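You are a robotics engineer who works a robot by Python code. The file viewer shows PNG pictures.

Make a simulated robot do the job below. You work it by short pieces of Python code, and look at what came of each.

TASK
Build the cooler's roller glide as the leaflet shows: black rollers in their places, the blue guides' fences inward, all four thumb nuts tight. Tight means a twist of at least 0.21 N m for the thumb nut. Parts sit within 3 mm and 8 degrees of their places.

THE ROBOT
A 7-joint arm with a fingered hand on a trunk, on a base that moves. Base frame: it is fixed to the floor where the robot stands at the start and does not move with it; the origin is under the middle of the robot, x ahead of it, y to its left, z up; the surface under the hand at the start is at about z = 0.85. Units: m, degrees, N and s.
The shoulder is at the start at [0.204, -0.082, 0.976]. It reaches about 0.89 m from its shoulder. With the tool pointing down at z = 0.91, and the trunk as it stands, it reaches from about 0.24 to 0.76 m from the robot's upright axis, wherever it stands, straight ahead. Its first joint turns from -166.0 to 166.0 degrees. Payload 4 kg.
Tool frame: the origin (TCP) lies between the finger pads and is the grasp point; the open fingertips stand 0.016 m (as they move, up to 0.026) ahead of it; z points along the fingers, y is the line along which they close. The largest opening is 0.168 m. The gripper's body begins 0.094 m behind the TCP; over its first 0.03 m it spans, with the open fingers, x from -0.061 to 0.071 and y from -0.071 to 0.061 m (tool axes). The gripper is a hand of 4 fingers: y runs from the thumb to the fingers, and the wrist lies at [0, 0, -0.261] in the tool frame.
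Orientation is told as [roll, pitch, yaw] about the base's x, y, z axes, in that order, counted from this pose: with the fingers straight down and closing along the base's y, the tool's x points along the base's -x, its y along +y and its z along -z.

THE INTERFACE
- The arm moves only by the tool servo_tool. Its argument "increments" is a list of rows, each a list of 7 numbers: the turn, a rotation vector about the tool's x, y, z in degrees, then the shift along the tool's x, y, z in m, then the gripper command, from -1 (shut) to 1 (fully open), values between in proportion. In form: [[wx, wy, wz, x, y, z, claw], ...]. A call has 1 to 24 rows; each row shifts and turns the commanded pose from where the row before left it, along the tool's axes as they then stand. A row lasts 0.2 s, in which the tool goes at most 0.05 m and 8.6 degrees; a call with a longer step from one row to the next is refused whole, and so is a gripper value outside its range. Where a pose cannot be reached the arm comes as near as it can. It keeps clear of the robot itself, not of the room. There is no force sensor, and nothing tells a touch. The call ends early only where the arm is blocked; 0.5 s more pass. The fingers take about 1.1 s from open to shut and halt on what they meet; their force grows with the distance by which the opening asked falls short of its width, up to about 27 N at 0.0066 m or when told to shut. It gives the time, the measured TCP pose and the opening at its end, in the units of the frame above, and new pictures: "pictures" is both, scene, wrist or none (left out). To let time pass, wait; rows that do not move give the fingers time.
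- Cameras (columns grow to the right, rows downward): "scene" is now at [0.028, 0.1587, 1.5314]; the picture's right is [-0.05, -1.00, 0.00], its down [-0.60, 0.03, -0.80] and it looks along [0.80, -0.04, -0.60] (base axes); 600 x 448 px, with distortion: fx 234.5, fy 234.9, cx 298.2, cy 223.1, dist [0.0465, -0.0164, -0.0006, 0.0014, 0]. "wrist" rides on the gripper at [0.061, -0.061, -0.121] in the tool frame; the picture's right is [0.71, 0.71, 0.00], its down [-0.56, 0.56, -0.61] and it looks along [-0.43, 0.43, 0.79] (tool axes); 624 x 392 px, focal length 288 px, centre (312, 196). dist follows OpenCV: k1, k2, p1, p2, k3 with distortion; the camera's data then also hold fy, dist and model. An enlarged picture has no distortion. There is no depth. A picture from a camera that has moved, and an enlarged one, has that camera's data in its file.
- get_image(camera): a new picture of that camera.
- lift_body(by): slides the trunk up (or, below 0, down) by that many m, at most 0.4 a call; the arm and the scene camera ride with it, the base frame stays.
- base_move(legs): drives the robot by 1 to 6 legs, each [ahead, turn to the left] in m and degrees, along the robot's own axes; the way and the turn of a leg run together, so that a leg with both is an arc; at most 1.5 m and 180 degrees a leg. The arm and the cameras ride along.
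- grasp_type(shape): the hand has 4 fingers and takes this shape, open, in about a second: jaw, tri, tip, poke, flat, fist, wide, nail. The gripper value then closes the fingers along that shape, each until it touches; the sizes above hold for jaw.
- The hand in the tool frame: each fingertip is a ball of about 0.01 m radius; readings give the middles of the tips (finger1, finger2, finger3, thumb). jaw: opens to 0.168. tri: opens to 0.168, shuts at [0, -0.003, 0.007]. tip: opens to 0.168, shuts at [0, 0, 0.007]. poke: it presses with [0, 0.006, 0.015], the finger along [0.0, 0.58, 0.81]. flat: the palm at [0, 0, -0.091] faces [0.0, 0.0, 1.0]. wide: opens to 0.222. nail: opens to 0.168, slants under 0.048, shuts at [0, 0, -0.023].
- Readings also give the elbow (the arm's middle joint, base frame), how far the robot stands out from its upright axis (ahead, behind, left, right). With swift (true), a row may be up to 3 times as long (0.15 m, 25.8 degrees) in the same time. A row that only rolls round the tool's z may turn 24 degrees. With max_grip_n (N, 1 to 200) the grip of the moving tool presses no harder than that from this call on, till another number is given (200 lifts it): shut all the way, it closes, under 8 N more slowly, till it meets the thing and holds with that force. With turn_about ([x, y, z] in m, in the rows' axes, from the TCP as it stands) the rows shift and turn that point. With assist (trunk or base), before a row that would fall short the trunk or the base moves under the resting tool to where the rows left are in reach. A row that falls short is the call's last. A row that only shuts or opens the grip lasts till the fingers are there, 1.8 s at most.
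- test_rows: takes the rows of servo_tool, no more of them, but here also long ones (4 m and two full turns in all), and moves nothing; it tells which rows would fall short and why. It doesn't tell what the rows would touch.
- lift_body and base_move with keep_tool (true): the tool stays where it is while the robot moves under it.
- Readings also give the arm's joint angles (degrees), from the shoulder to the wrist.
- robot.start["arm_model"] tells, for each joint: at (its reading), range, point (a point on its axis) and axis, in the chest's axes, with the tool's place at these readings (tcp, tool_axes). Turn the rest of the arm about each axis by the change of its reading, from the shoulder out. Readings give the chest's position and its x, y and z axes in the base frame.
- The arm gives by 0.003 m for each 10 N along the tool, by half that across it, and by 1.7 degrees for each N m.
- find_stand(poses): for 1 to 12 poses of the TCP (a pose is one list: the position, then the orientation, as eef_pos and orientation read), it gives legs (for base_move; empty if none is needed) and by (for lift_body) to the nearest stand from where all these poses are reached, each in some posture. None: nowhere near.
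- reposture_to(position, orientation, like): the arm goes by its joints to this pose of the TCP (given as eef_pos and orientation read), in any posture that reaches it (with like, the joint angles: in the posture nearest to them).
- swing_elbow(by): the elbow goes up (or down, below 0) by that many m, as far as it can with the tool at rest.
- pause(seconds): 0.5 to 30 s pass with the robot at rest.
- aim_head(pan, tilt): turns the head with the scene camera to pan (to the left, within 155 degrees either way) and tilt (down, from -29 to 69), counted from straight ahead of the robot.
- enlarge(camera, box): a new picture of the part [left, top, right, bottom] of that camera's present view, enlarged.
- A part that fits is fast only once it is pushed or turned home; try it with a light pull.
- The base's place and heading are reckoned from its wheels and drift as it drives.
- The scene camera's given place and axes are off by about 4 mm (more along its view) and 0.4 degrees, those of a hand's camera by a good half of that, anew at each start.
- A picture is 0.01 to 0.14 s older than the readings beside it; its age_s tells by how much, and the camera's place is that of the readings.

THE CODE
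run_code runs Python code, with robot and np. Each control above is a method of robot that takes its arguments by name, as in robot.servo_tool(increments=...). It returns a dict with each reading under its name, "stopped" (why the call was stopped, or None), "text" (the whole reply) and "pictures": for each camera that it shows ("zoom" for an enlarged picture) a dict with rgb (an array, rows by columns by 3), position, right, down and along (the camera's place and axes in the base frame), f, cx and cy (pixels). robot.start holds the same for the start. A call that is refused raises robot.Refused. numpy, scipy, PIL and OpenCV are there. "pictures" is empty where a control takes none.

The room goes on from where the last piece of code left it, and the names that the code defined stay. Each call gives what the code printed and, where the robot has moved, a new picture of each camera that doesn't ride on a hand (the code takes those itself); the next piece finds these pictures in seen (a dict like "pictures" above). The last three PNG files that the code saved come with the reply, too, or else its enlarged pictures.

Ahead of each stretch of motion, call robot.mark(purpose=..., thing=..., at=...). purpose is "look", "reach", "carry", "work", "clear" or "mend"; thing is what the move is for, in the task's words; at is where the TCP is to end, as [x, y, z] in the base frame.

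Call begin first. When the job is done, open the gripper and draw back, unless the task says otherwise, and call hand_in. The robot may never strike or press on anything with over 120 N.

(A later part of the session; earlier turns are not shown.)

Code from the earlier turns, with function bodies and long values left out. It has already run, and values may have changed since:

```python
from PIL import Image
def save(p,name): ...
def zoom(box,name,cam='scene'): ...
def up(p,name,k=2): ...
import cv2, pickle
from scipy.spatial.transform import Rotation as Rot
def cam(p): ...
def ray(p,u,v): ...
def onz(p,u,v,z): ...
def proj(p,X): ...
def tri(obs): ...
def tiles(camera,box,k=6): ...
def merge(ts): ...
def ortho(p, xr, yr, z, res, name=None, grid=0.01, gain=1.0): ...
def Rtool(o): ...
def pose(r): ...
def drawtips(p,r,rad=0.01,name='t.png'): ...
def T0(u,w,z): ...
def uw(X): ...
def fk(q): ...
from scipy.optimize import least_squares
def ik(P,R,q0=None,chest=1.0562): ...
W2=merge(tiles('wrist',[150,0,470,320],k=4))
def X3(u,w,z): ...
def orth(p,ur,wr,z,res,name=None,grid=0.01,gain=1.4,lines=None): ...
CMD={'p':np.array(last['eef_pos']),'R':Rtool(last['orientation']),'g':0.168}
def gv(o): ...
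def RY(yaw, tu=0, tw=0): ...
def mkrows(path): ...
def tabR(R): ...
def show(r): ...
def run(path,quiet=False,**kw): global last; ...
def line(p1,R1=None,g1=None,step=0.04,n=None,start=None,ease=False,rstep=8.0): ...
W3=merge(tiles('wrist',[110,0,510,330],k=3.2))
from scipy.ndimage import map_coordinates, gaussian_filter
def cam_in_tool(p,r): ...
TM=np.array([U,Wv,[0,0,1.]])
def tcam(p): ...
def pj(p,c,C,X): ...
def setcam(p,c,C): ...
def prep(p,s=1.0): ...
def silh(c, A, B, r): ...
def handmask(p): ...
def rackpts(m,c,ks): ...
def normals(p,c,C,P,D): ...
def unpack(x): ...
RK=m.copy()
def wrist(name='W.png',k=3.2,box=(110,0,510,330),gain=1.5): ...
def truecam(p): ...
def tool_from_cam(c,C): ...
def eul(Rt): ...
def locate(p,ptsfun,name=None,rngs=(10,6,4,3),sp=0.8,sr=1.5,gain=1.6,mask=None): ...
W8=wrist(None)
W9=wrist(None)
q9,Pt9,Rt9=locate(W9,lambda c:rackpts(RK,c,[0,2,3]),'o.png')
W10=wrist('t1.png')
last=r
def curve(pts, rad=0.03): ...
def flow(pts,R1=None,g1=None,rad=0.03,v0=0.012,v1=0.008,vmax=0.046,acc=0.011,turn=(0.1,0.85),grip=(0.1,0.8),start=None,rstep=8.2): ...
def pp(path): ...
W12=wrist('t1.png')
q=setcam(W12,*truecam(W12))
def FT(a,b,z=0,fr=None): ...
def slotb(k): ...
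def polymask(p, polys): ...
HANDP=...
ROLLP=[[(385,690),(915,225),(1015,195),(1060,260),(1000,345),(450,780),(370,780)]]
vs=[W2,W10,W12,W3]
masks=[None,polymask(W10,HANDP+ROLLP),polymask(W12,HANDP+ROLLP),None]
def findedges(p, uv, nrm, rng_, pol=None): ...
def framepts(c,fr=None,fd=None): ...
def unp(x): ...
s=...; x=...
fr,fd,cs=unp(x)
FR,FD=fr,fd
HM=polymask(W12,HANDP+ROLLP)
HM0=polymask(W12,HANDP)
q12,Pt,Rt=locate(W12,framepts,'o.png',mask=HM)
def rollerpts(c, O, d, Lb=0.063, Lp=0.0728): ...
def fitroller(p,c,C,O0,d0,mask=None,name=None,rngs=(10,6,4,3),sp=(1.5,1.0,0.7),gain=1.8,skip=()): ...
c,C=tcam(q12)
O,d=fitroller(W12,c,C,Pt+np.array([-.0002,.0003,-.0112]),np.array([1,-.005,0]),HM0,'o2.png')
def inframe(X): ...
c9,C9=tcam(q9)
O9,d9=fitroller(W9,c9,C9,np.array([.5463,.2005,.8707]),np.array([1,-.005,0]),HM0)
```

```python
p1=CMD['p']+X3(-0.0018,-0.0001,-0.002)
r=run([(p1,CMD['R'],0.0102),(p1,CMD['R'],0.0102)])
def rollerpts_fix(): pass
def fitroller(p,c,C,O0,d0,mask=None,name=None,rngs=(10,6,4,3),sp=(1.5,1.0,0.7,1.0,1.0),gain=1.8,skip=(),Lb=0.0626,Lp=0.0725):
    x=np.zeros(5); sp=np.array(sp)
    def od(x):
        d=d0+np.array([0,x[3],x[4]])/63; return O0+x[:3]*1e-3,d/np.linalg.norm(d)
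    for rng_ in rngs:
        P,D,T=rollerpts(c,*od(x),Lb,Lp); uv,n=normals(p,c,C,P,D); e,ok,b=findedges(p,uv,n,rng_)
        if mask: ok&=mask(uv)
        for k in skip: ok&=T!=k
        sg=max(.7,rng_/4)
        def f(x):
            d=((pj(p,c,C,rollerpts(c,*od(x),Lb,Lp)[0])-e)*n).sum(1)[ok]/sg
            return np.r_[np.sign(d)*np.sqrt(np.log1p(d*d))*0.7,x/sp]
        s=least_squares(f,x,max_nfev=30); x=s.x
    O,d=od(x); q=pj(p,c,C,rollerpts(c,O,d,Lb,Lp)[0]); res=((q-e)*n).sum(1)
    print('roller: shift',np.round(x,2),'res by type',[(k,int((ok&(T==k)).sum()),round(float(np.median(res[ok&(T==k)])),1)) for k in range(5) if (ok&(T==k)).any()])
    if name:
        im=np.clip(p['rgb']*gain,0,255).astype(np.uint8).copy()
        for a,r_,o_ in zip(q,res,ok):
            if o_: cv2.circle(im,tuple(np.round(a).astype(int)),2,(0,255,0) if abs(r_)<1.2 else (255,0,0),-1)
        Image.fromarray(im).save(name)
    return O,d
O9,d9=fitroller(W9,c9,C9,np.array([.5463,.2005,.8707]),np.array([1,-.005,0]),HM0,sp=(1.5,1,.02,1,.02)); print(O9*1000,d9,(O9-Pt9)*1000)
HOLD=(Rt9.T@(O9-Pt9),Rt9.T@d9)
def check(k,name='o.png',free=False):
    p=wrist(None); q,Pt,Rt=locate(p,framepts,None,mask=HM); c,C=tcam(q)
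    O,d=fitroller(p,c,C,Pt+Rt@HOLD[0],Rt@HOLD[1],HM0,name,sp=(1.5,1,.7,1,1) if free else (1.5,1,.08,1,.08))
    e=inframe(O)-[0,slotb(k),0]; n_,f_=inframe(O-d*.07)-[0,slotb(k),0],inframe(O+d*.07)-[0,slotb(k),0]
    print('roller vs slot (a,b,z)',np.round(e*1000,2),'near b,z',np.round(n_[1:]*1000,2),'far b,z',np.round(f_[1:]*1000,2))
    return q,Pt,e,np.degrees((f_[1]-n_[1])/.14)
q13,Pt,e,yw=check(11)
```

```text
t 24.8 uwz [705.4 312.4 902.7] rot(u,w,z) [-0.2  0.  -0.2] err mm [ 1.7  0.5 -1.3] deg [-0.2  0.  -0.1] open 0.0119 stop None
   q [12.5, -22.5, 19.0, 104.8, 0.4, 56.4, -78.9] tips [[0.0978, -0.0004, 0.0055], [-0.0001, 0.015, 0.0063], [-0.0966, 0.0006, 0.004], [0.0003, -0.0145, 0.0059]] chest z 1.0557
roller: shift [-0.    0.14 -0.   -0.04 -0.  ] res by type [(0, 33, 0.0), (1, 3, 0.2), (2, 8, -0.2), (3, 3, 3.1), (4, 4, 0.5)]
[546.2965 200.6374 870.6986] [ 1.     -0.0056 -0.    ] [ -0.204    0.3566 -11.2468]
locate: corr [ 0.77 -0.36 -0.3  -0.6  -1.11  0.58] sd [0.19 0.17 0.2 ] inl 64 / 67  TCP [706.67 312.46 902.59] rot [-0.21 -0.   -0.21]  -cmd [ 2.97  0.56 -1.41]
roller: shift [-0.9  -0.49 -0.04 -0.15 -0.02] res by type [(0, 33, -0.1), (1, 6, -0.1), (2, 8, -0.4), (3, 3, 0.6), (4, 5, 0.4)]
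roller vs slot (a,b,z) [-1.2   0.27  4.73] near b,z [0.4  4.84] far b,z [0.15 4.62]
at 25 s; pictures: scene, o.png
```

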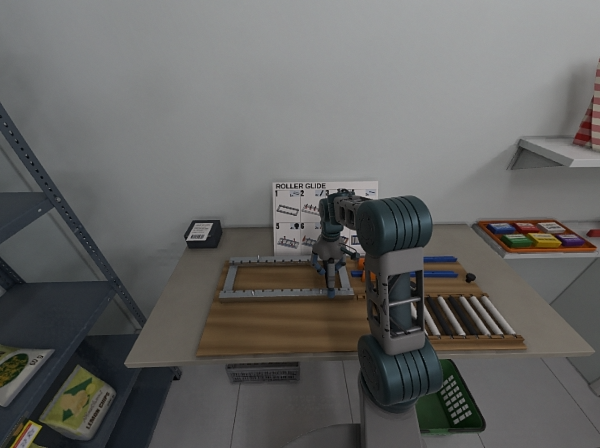

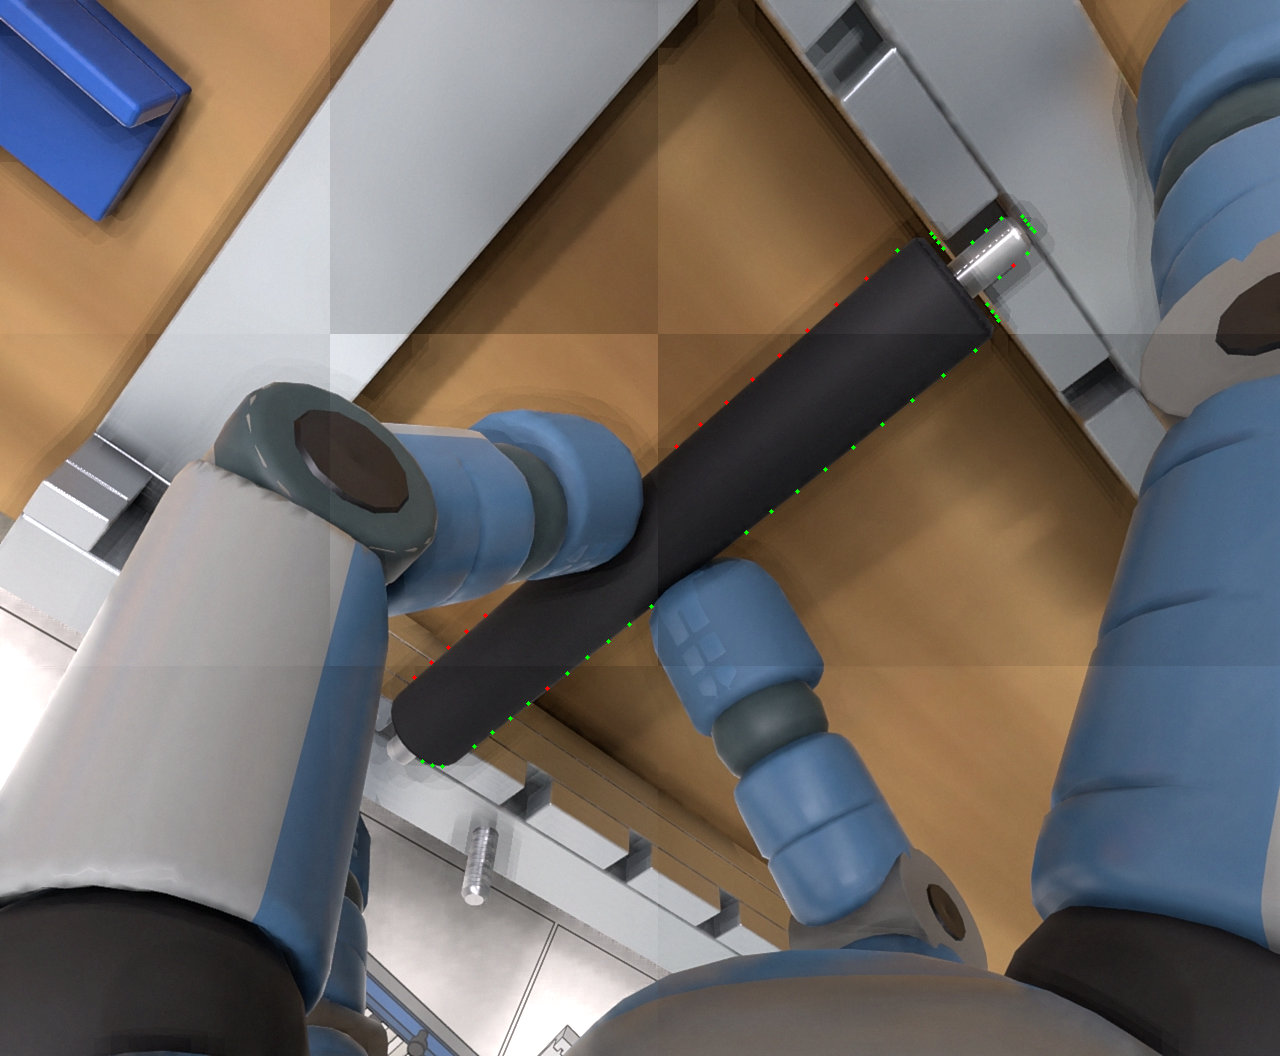

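```python
def rollerpts(c,O,d,Lb=0.0626,Lp=0.0725):
    P=[];D=[];T=[]
    for A,B in silh(c,O-d*.058,O+d*.056,.00893):
        for s in np.linspace(0,1,22): P.append(A+(B-A)*s); D.append(d); T.append(0)
    for A,B in silh(c,O-d*.0705,O-d*.066,.003):
        for s in np.linspace(0,1,3): P.append(A+(B-A)*s); D.append(d); T.append(1)
    v=c-O; v-=d*(v@d); e1=v/np.linalg.norm(v); e2=np.cross(d,e1)
    for a in np.radians([-65,-55,-45,-35,35,45,55,65]):
        r_=.0083; P.append(O-d*Lb+r_*(np.cos(a)*e1+np.sin(a)*e2)); D.append(-np.sin(a)*e1+np.cos(a)*e2); T.append(2)
    for a in np.radians([-60,-45,-30,30,45,60]):
        r_=.00893; P.append(O+d*(Lb-.0006)+r_*(np.cos(a)*e1+np.sin(a)*e2)); D.append(-np.sin(a)*e1+np.cos(a)*e2); T.append(3)
    for a in np.radians([-35,-18,0,18,35]):
        r_=.0022; P.append(O-d*Lp+r_*(np.cos(a)*e1+np.sin(a)*e2)); D.append(-np.sin(a)*e1+np.cos(a)*e2); T.append(4)
    return np.array(P),np.array(D),np.array(T)
def check(k,name='o.png',free=False):
    p=wrist(None); q,Pt,Rt=locate(p,framepts,None,mask=HM); c,C=tcam(q)
    O,d=fitroller(p,c,C,Pt+Rt@HOLD[0],Rt@HOLD[1],HM0,name,rngs=(8,4,3) if free else (3,2.5),sp=(1.5,1,.7,1,1) if free else (.5,.5,.08,.5,.08))
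    sl=np.array([0,slotb(k),0]); e=inframe(O)-sl; n_,f_=inframe(O-d*.07)-sl,inframe(O+d*.07)-sl
    print('roller vs slot (a,b,z)',np.round(e*1000,2),'near b,z',np.round(n_[1:]*1000,2),'far b,z',np.round(f_[1:]*1000,2))
    return q,Pt,e,np.degrees((f_[1]-n_[1])/.14)
p1=CMD['p']+X3(0.0002,-0.0004,-0.0036)
r=run(line(p1,n=2))
q14,Pt,e,yw=check(11)
```

```text
t 25.5 uwz [706.4 313.5 901.4] rot(u,w,z) [-0.2  0.1 -0.2] err mm [2.5 2.  1. ] deg [-0.2  0.1 -0.1] open 0.0119 stop None
   q [12.6, -22.5, 19.3, 104.9, 0.4, 55.9, -78.9] tips [[0.0978, -0.0004, 0.0055], [-0.0001, 0.015, 0.0063], [-0.0966, 0.0006, 0.004], [0.0003, -0.0145, 0.0059]] chest z 1.0557
locate: corr [ 1.29 -0.04 -0.4  -0.36 -1.33 -0.96] sd [0.18 0.18 0.22] inl 53 / 58  TCP [706.42 312.2  900.3 ] rot [-0.31 -0.03 -0.24]  -cmd [ 2.52  0.7  -0.1 ]
roller: shift [ 0.05 -0.29 -0.02 -0.01 -0.  ] res by type [(0, 34, 0.3), (1, 6, 0.0), (2, 8, -0.2), (3, 1, -2.5), (4, 5, 0.3)]
roller vs slot (a,b,z) [-0.51  0.19  2.46] near b,z [0.19 2.52] far b,z [0.19 2.4 ]
at 26 s; pictures: scene, o.png
```

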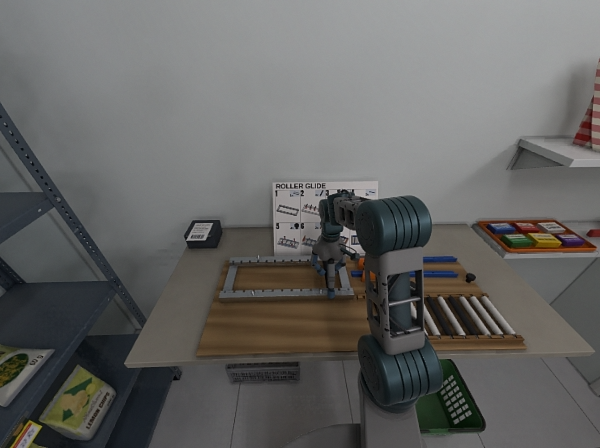

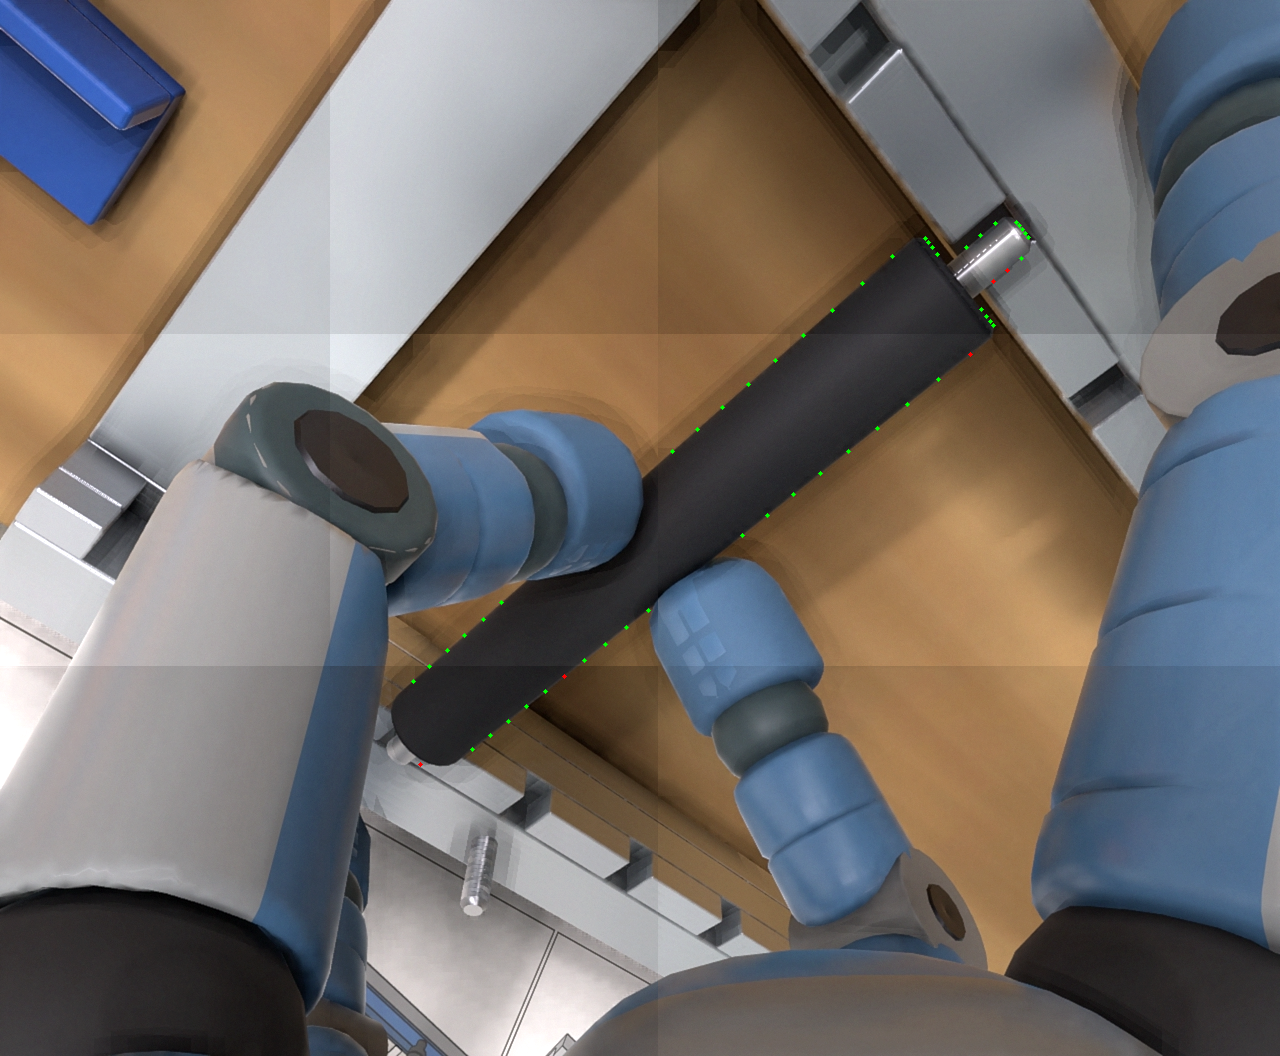

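```python
robot.mark(purpose='clear',thing='black roller',at=[float(v) for v in CMD['p']+[0,0,0.03]])
r=run([(CMD['p'],CMD['R'],0.019)])
W15=wrist(None); q15,Pt,Rt=locate(W15,framepts,None,mask=HM); c,C=tcam(q15)
O,d=fitroller(W15,c,C,FT(0,slotb(11),-0.0046),np.array([1,FR[2],0]),HM0,'o.png',sp=(1,.5,1,.5,.3)); print(inframe(O)*1000,d)
```

```text
t 26.6 uwz [703.8 311.9 900.8] rot(u,w,z) [-0.2  0.  -0.2] err mm [-0.1  0.4  0.4] deg [-0.2  0.  -0.1] open 0.0179 stop None
   q [12.6, -22.5, 19.3, 104.9, 0.4, 55.9, -79.0] tips [[0.1147, 0.0001, -0.0062], [0.0003, 0.0191, 0.0067], [-0.1178, -0.0001, -0.0085], [0.0001, -0.0184, 0.0079]] chest z 1.0557
locate: corr [ 0.07  0.77 -0.71 -0.04 -0.66  1.13] sd [0.18 0.17 0.2 ] inl 59 / 62  TCP [706.83 311.43 899.86] rot [-0.24 -0.01 -0.22]  -cmd [ 2.93 -0.07 -0.54]
roller: shift [ 0.55  0.24 -0.69 -0.02 -0.12] res by type [(0, 35, 0.0), (1, 1, -0.5), (2, 1, -0.7), (3, 6, 0.1), (4, 5, 0.0)]
[   0.5488 -143.7611   -5.2879] [ 1.     -0.0055 -0.0018]
at 27 s; pictures: scene, o.png
```

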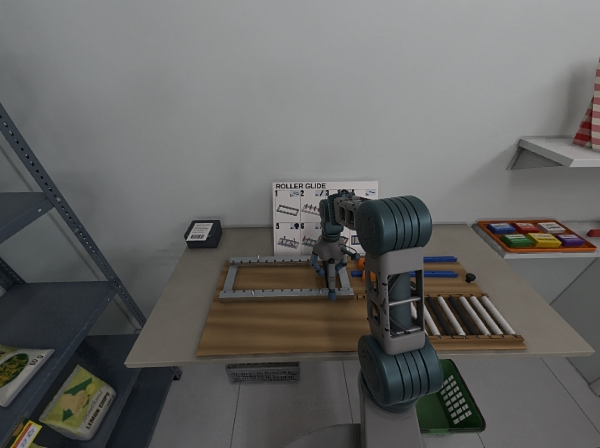

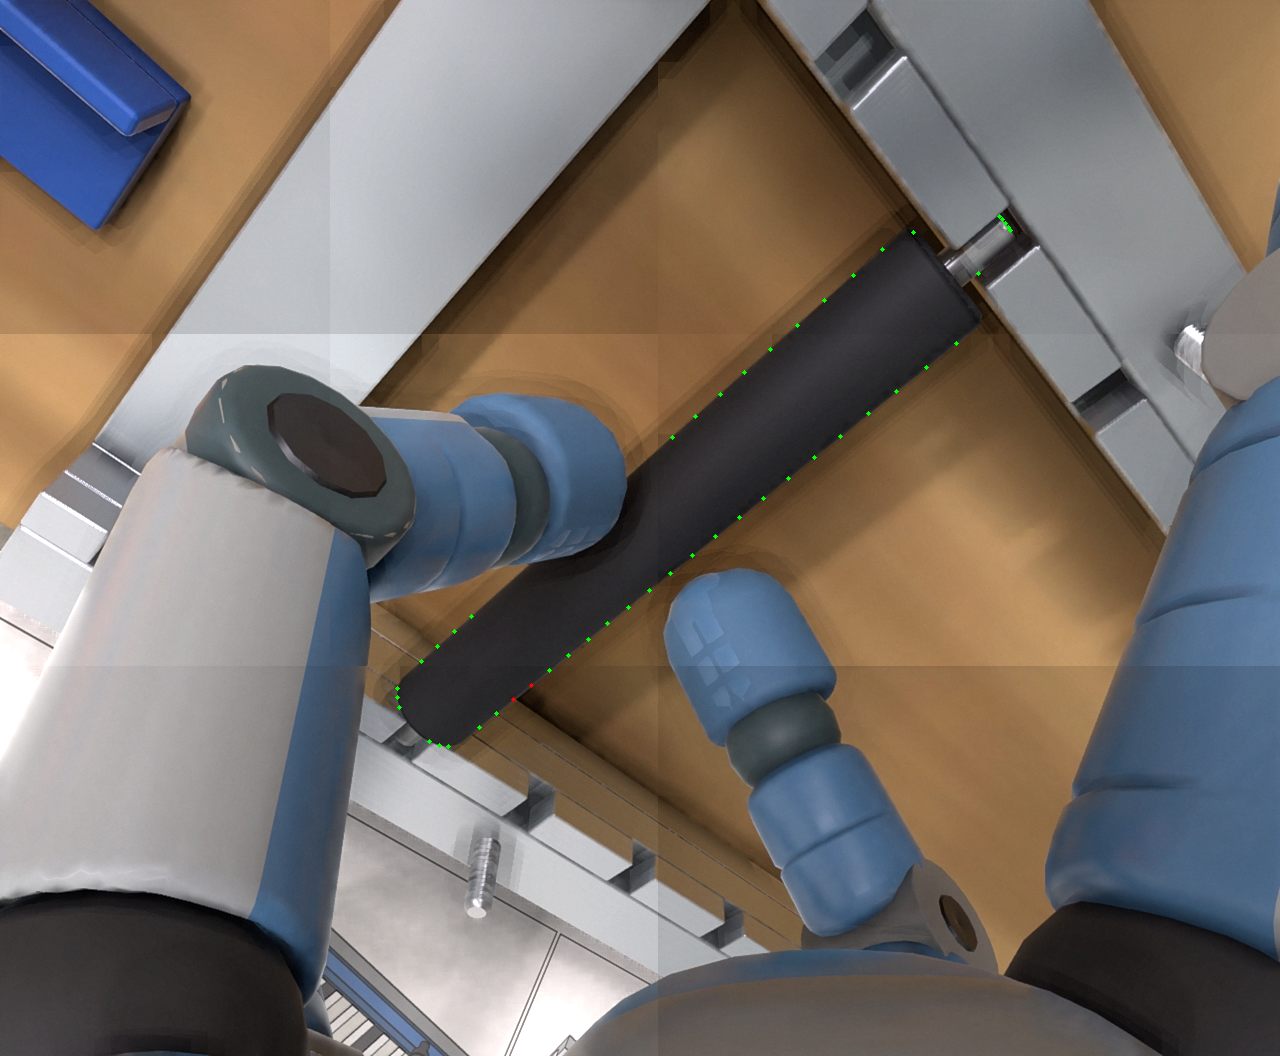

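```python
INRACK=set(range(1,12))
def RT(a,k,z=None):
    return np.array([RK[0],RK[1],RK[4] if z is None else z])+Rot.from_rotvec([0,0,RK[2]]).apply([a,-k*RK[5],0])
def rackpts2(c,k0,skip=()):
    uc,w0,yaw,zr,za,pitch,rad,a1,a2,a4,hs=RK
    Rz=Rot.from_rotvec([0,0,yaw]).as_matrix(); O=np.array([uc,w0,0]); segs=[]
    T=lambda *x:O+Rz@np.array(x)
    for k in range(max(0,k0-6),min(12,k0+5)):
        w=-k*pitch
        if k in INRACK and k not in skip:
            for A,B in silh(c,T(-0.05,w,za),T(0.05,w,za),0.00895): segs.append((A,B,6))
        for sg in (1,-1):
            if k<11:
                segs.append((T(sg*a2,w-0.009,zr),T(sg*a2,w-pitch+0.009,zr),4))
                segs.append((T(sg*a4,w,zr),T(sg*a4,w-pitch+0.004,zr),4))
            for e in (1,-1): segs.append((T(sg*.0662,w+e*hs,zr),T(sg*.0708,w+e*hs,zr),3))
    P=[];D=[]
    for A,B,n in segs:
        for s in np.linspace(0,1,n): P.append(A+(B-A)*s); D.append((B-A)/np.linalg.norm(B-A))
    return np.array(P),np.array(D)
for p_ in (W8,W9,W10): locate(p_,lambda c:rackpts2(c,0,(1,)),'o.png',mask=HM0)
B3=lambda t:TM.T@np.asarray(t,float)
OFF={'rack':np.array([1.7,0.0,-1.0])*1e-3,'frame':np.array([2.9,0.2,-1.3])*1e-3}
def to_rack(k,thing):
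    t=RT(0,k,0.897)-OFF['rack']; tgt=B3(t); c0=CMD['p'].copy(); c0[2]=0.945; c1=tgt.copy(); c1[2]=0.945
    robot.mark(purpose='reach',thing=thing,at=[float(v) for v in B3(RT(0,k,0.882))])
    path=flow([c0,c1,tgt],RY(-0.1),0.018 if abs(CMD['g']-0.018)>0.003 else CMD['g'])
    txt=robot.test_rows(increments=mkrows(path))['text']
    if not txt.startswith('every row'): print(txt); raise RuntimeError
    run(path); return look_rack(k)
def look_rack(k,name='o.png'):
    p=wrist(None); q,Pt,Rt=locate(p,lambda c:rackpts2(c,k,(k-1,k,k+1)),None,mask=HM0); c,C=tcam(q)
    O,d=fitroller(p,c,C,RT(0,k),np.array([1,RK[2],0]),HM0,name,rngs=(8,4,3),sp=(.7,1,.02,.7,.02))
    print('roller - TCP',np.round((O-Pt)*1000,2),'yaw',round(np.degrees(d[1]),2))
    return q,Pt,Rt,O,d
L=to_rack(1,'black roller')
```

```text
locate: corr [0.7  0.14 0.5  0.23 0.09 0.36] sd [0.2  0.2  0.17] inl 25 / 36  TCP [546.69 200.61 882.45] rot [-0.18 -0.05 -0.3 ]  -cmd [-157.21 -110.89  -17.95]
locate: corr [0.73 0.12 0.37 0.19 0.06 0.22] sd [0.2  0.2  0.17] inl 24 / 36  TCP [546.55 200.36 882.22] rot [-0.17 -0.03 -0.32]  -cmd [-157.35 -111.14  -18.18]
locate: corr [ 0.13  0.04 -1.   -0.3   0.37 -0.18] sd [0.24 0.24 0.16] inl 32 / 40  TCP [546.1  200.57 908.1 ] rot [-0.25 -0.06 -0.19]  -cmd [-157.8  -110.93    7.7 ]
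t 29.2 uwz [545.2 164.5 896.3] rot(u,w,z) [ 0.   0.1 -0.2] err mm [ 1.5 -0.5 -1.7] deg [ 0.   0.1 -0.1] open 0.0179 stop None
   q [32.5, -25.8, -9.0, 140.7, 0.1, 48.4, -95.4] tips [[0.1236, 0.0, -0.0132], [0.0003, 0.0191, 0.0067], [-0.124, 0.0003, -0.0134], [0.0001, -0.0184, 0.0079]] chest z 1.0557
locate: corr [-0.6  -0.49  0.71 -0.45  0.94  0.02] sd [0.21 0.19 0.16] inl 50 / 65  TCP [545.05 164.35 897.04] rot [-0.09  0.08 -0.2 ]  -cmd [ 1.38 -0.71 -0.96]
roller: shift [ 0.13 -0.84 -0.   -0.05 -0.  ] res by type [(0, 33, -0.2), (1, 3, 0.4), (2, 8, 0.1), (3, 6, 2.0), (4, 1, -2.6)]
roller - TCP [  0.45  -0.13 -26.35] yaw -0.36
at 29 s; pictures: scene, o.png
```

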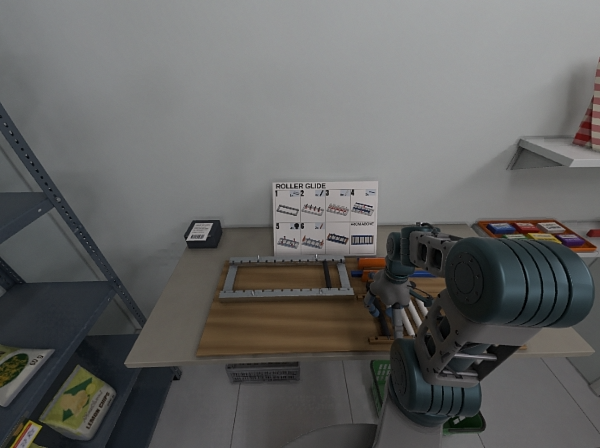

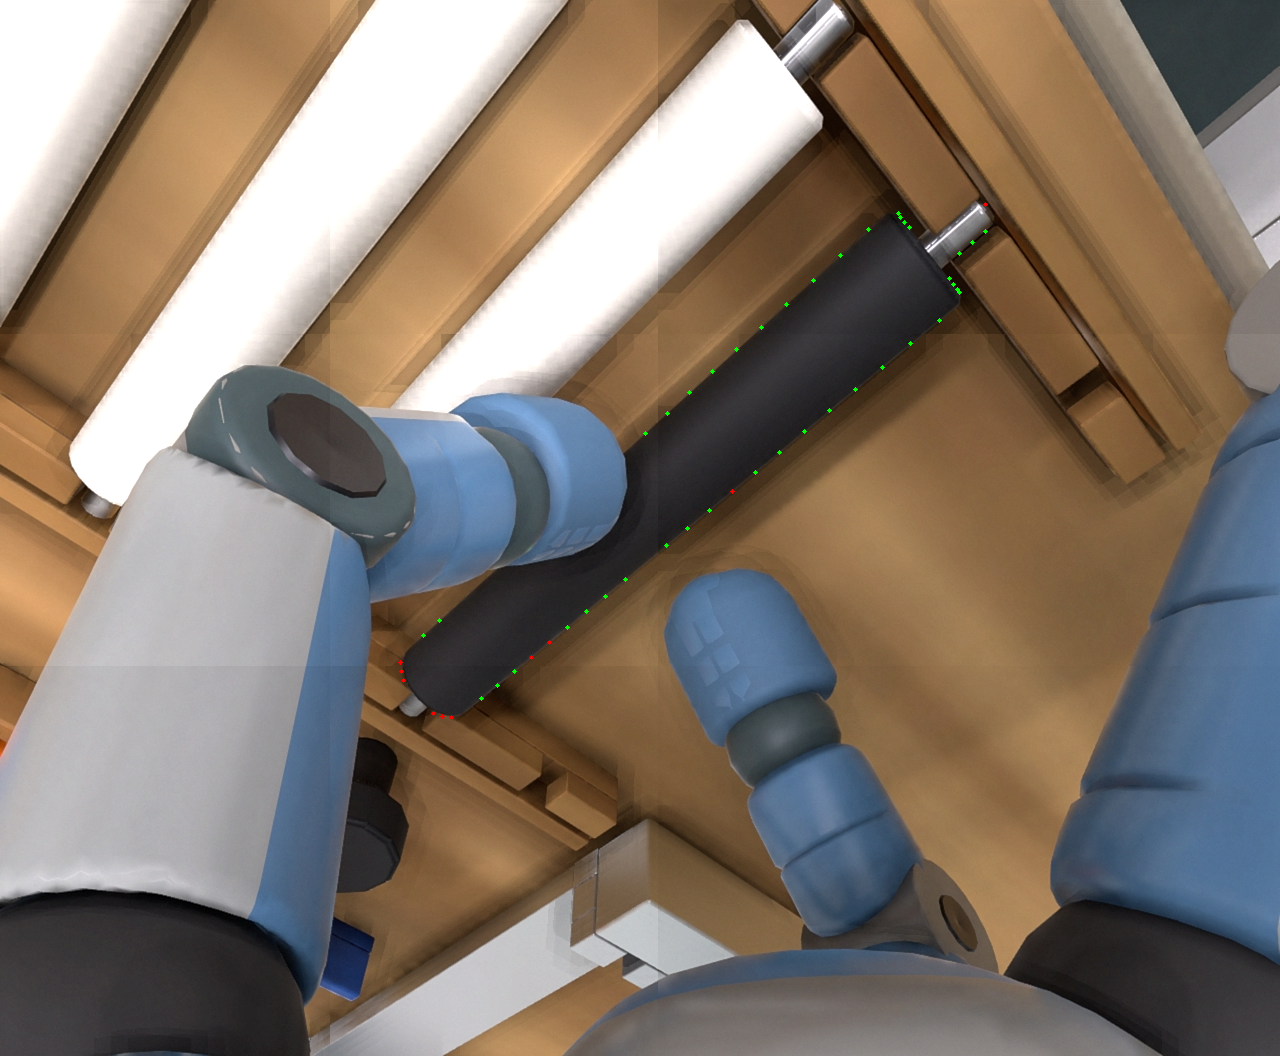

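```python
robot.mark(purpose='reach',thing='black roller',at=[float(v) for v in B3(RT(0,1,0.882))])
p0=CMD['p'].copy()
run(line(p0+[0,0,0.03],RY(-24),n=3),quiet=True)
r=robot.grasp_type(shape='jaw'); CMD['g']=0.168; show(r)
path=line(CMD['p']-[0,0,0.004],RY(-45.1),0.034,n=5)
path+=line(p0+X3(0.0004,-0.0001,0.0),n=3,start=path[-1],ease=True)
r=run(path)
W16=wrist(None); drawtips(W16,last,name='t1.png',rad=0.0095)
```

```text
t 31.2 uwz [546.7 164.6 926.3] rot(u,w,z) [ -0.04  -0.09 -24.2 ] err mm [ 3.  -0.4 -1.7] deg [-0.04 -0.09 -0.2 ] open 0.1679 stop None
   q [29.0, -19.9, -14.0, 138.4, 0.0, 55.6, -73.8] tips [[0.0951, 0.0001, 0.0066], [-0.0006, 0.0916, 0.0065], [-0.0951, -0.0003, 0.0059], [0.0001, -0.0923, 0.0068]] chest z 1.0557
t 33.3 uwz [544.9 165.1 897.9] rot(u,w,z) [  0.07   0.07 -45.  ] err mm [ 0.8  0.1 -0.1] deg [0.07 0.07 0.1 ] open 0.0398 stop None
   q [25.6, -14.3, -10.7, 142.2, 0.0, 48.5, -55.1] tips [[0.0318, 0.0003, 0.0066], [0.0008, 0.0305, 0.0067], [-0.0307, -0.0007, 0.0072], [-0.0006, -0.0279, 0.0073]] chest z 1.0557
at 33 s; pictures: scene, t1.png
```

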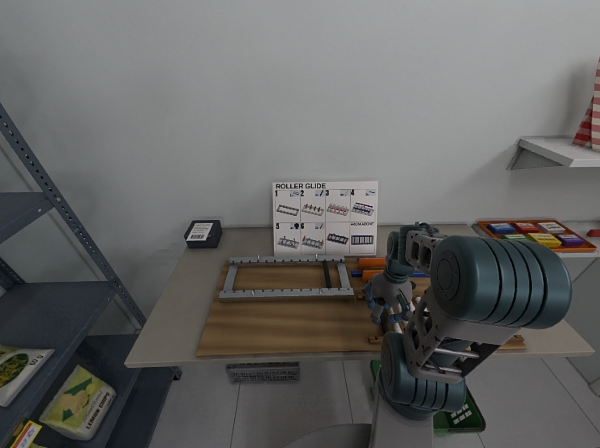

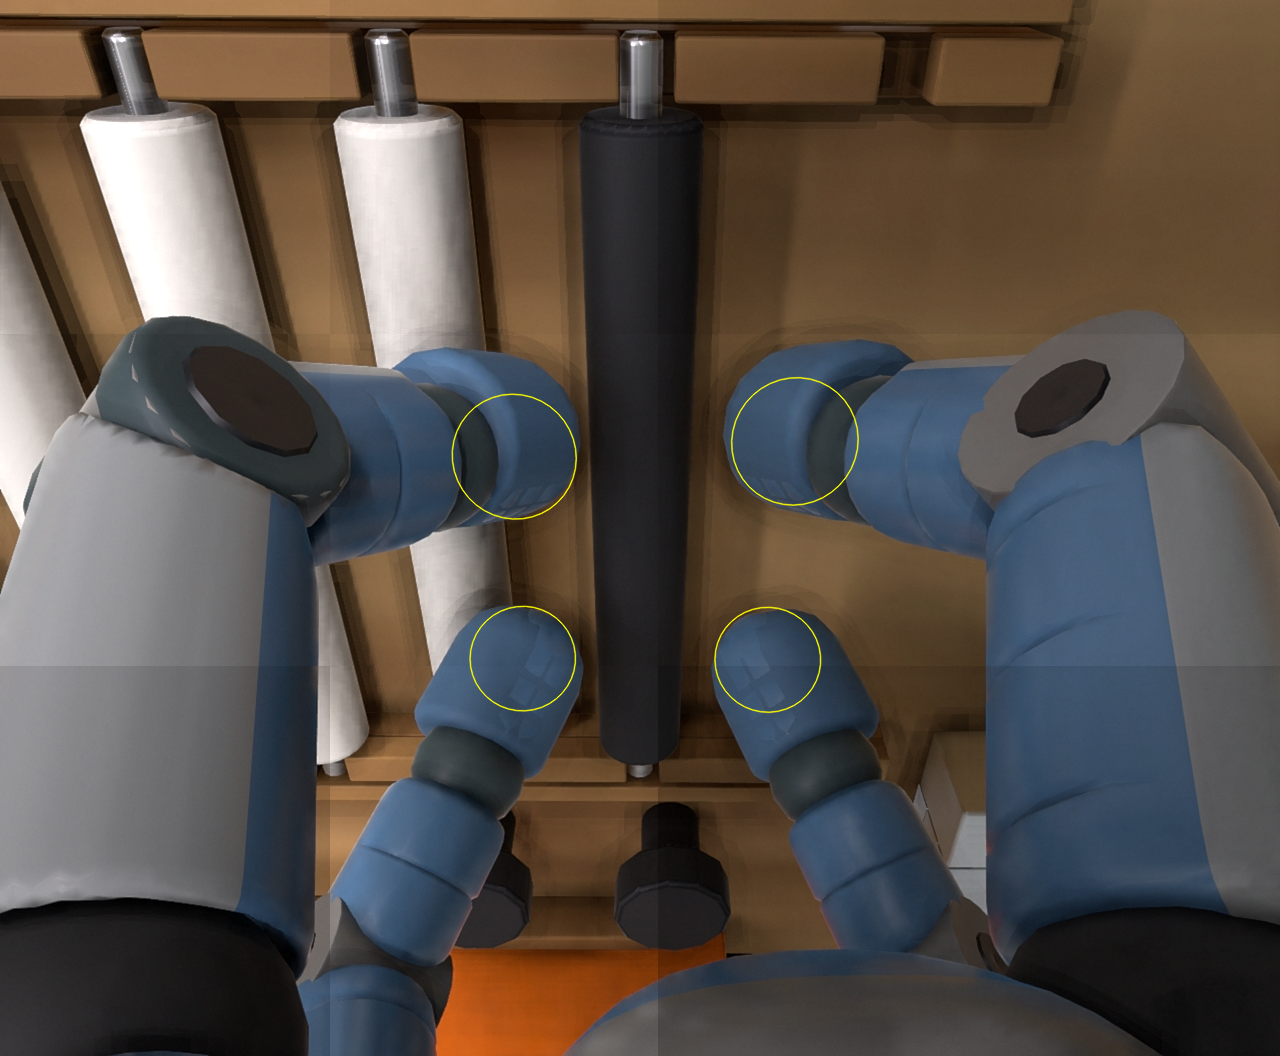

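```python
r=robot.pause(seconds=0.5); last=r; show(r)
def mirror(po): return [(1294-a,b) for a,b in po]
LEFTF=[(-900,1500),(-900,800),(10,490),(100,350),(170,305),(480,335),(615,410),(615,700),(540,800),(470,960),(600,990),(650,950),(650,1500)]
HANDJ=[LEFTF,mirror(LEFTF),[(600,990),(700,940),(1000,940),(1000,1500),(600,1500)]]
ROLLJ=[[(565,100),(605,0),(690,0),(730,100),(700,830),(590,830)]]
HM0=polymask(W12,HANDJ); HM=polymask(W12,HANDJ+ROLLJ)
def rollerpts(c,O,d,Lb=0.0626,Lp=0.0725):
    P=[];D=[];T=[]
    for A,B in silh(c,O-d*.058,O+d*.056,.00893):
        for s in np.linspace(0,1,22): P.append(A+(B-A)*s); D.append(d); T.append(0)
    for A,B in silh(c,O-d*.0705,O-d*.066,.003):
        for s in np.linspace(0,1,3): P.append(A+(B-A)*s); D.append(d); T.append(1)
    v=c-O; v-=d*(v@d); e1=v/np.linalg.norm(v); e2=np.cross(d,e1)
    for a in np.radians([-135,-125,-115,-105,105,115,125,135]):
        r_=.0085; P.append(O-d*(Lb-.0003)+r_*(np.cos(a)*e1+np.sin(a)*e2)); D.append(-np.sin(a)*e1+np.cos(a)*e2); T.append(2)
    for a in np.radians([-60,-45,-30,30,45,60]):
        r_=.00893; P.append(O+d*(Lb-.0006)+r_*(np.cos(a)*e1+np.sin(a)*e2)); D.append(-np.sin(a)*e1+np.cos(a)*e2); T.append(3)
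    for a in np.radians([-145,-162,180,162,145]):
        r_=.0022; P.append(O-d*Lp+r_*(np.cos(a)*e1+np.sin(a)*e2)); D.append(-np.sin(a)*e1+np.cos(a)*e2); T.append(4)
    return np.array(P),np.array(D),np.array(T)
L=look_rack(1)
locate(L[0]|{k:W16[k] for k in ()},lambda c:rackpts2(c,1,(1,)),'o2.png',mask=HM0);
```

```text
t 33.8 uwz [545.1 165.  897.4] rot(u,w,z) [  0.07   0.07 -45.  ] err mm [ 1.   0.1 -0.6] deg [0.07 0.07 0.1 ] open 0.0337 stop None
   q [25.6, -14.3, -10.6, 142.2, 0.0, 48.4, -55.1] tips [[0.0235, 0.0003, 0.0058], [-0.0001, 0.0243, 0.0067], [-0.0248, 0.0001, 0.0049], [0.0, -0.0244, 0.0055]] chest z 1.0557
locate: corr [ 0.27  0.33 -0.16 -0.16 -0.01  0.51] sd [0.15 0.22 0.17] inl 39 / 57  TCP [545.7  165.05 897.23] rot [ -0.05  -0.13 -44.96]  -cmd [ 1.64  0.1  -0.77]
roller: shift [-0.71 -0.76  0.    0.07  0.  ] res by type [(0, 17, 0.0), (1, 6, -0.1), (2, 4, -1.8), (3, 6, -0.3), (4, 5, 0.4)]
roller - TCP [ -1.05  -0.75 -26.54] yaw -0.26
locate: corr [ 0.72  0.23  0.37  0.19 -0.48 -1.04] sd [0.21 0.22 0.18] inl 26 / 48  TCP [547.22 165.02 897.74] rot [ -0.    -0.29 -44.96]  -cmd [ 3.15  0.07 -0.26]
at 34 s; pictures: scene, o.png, o2.png
```

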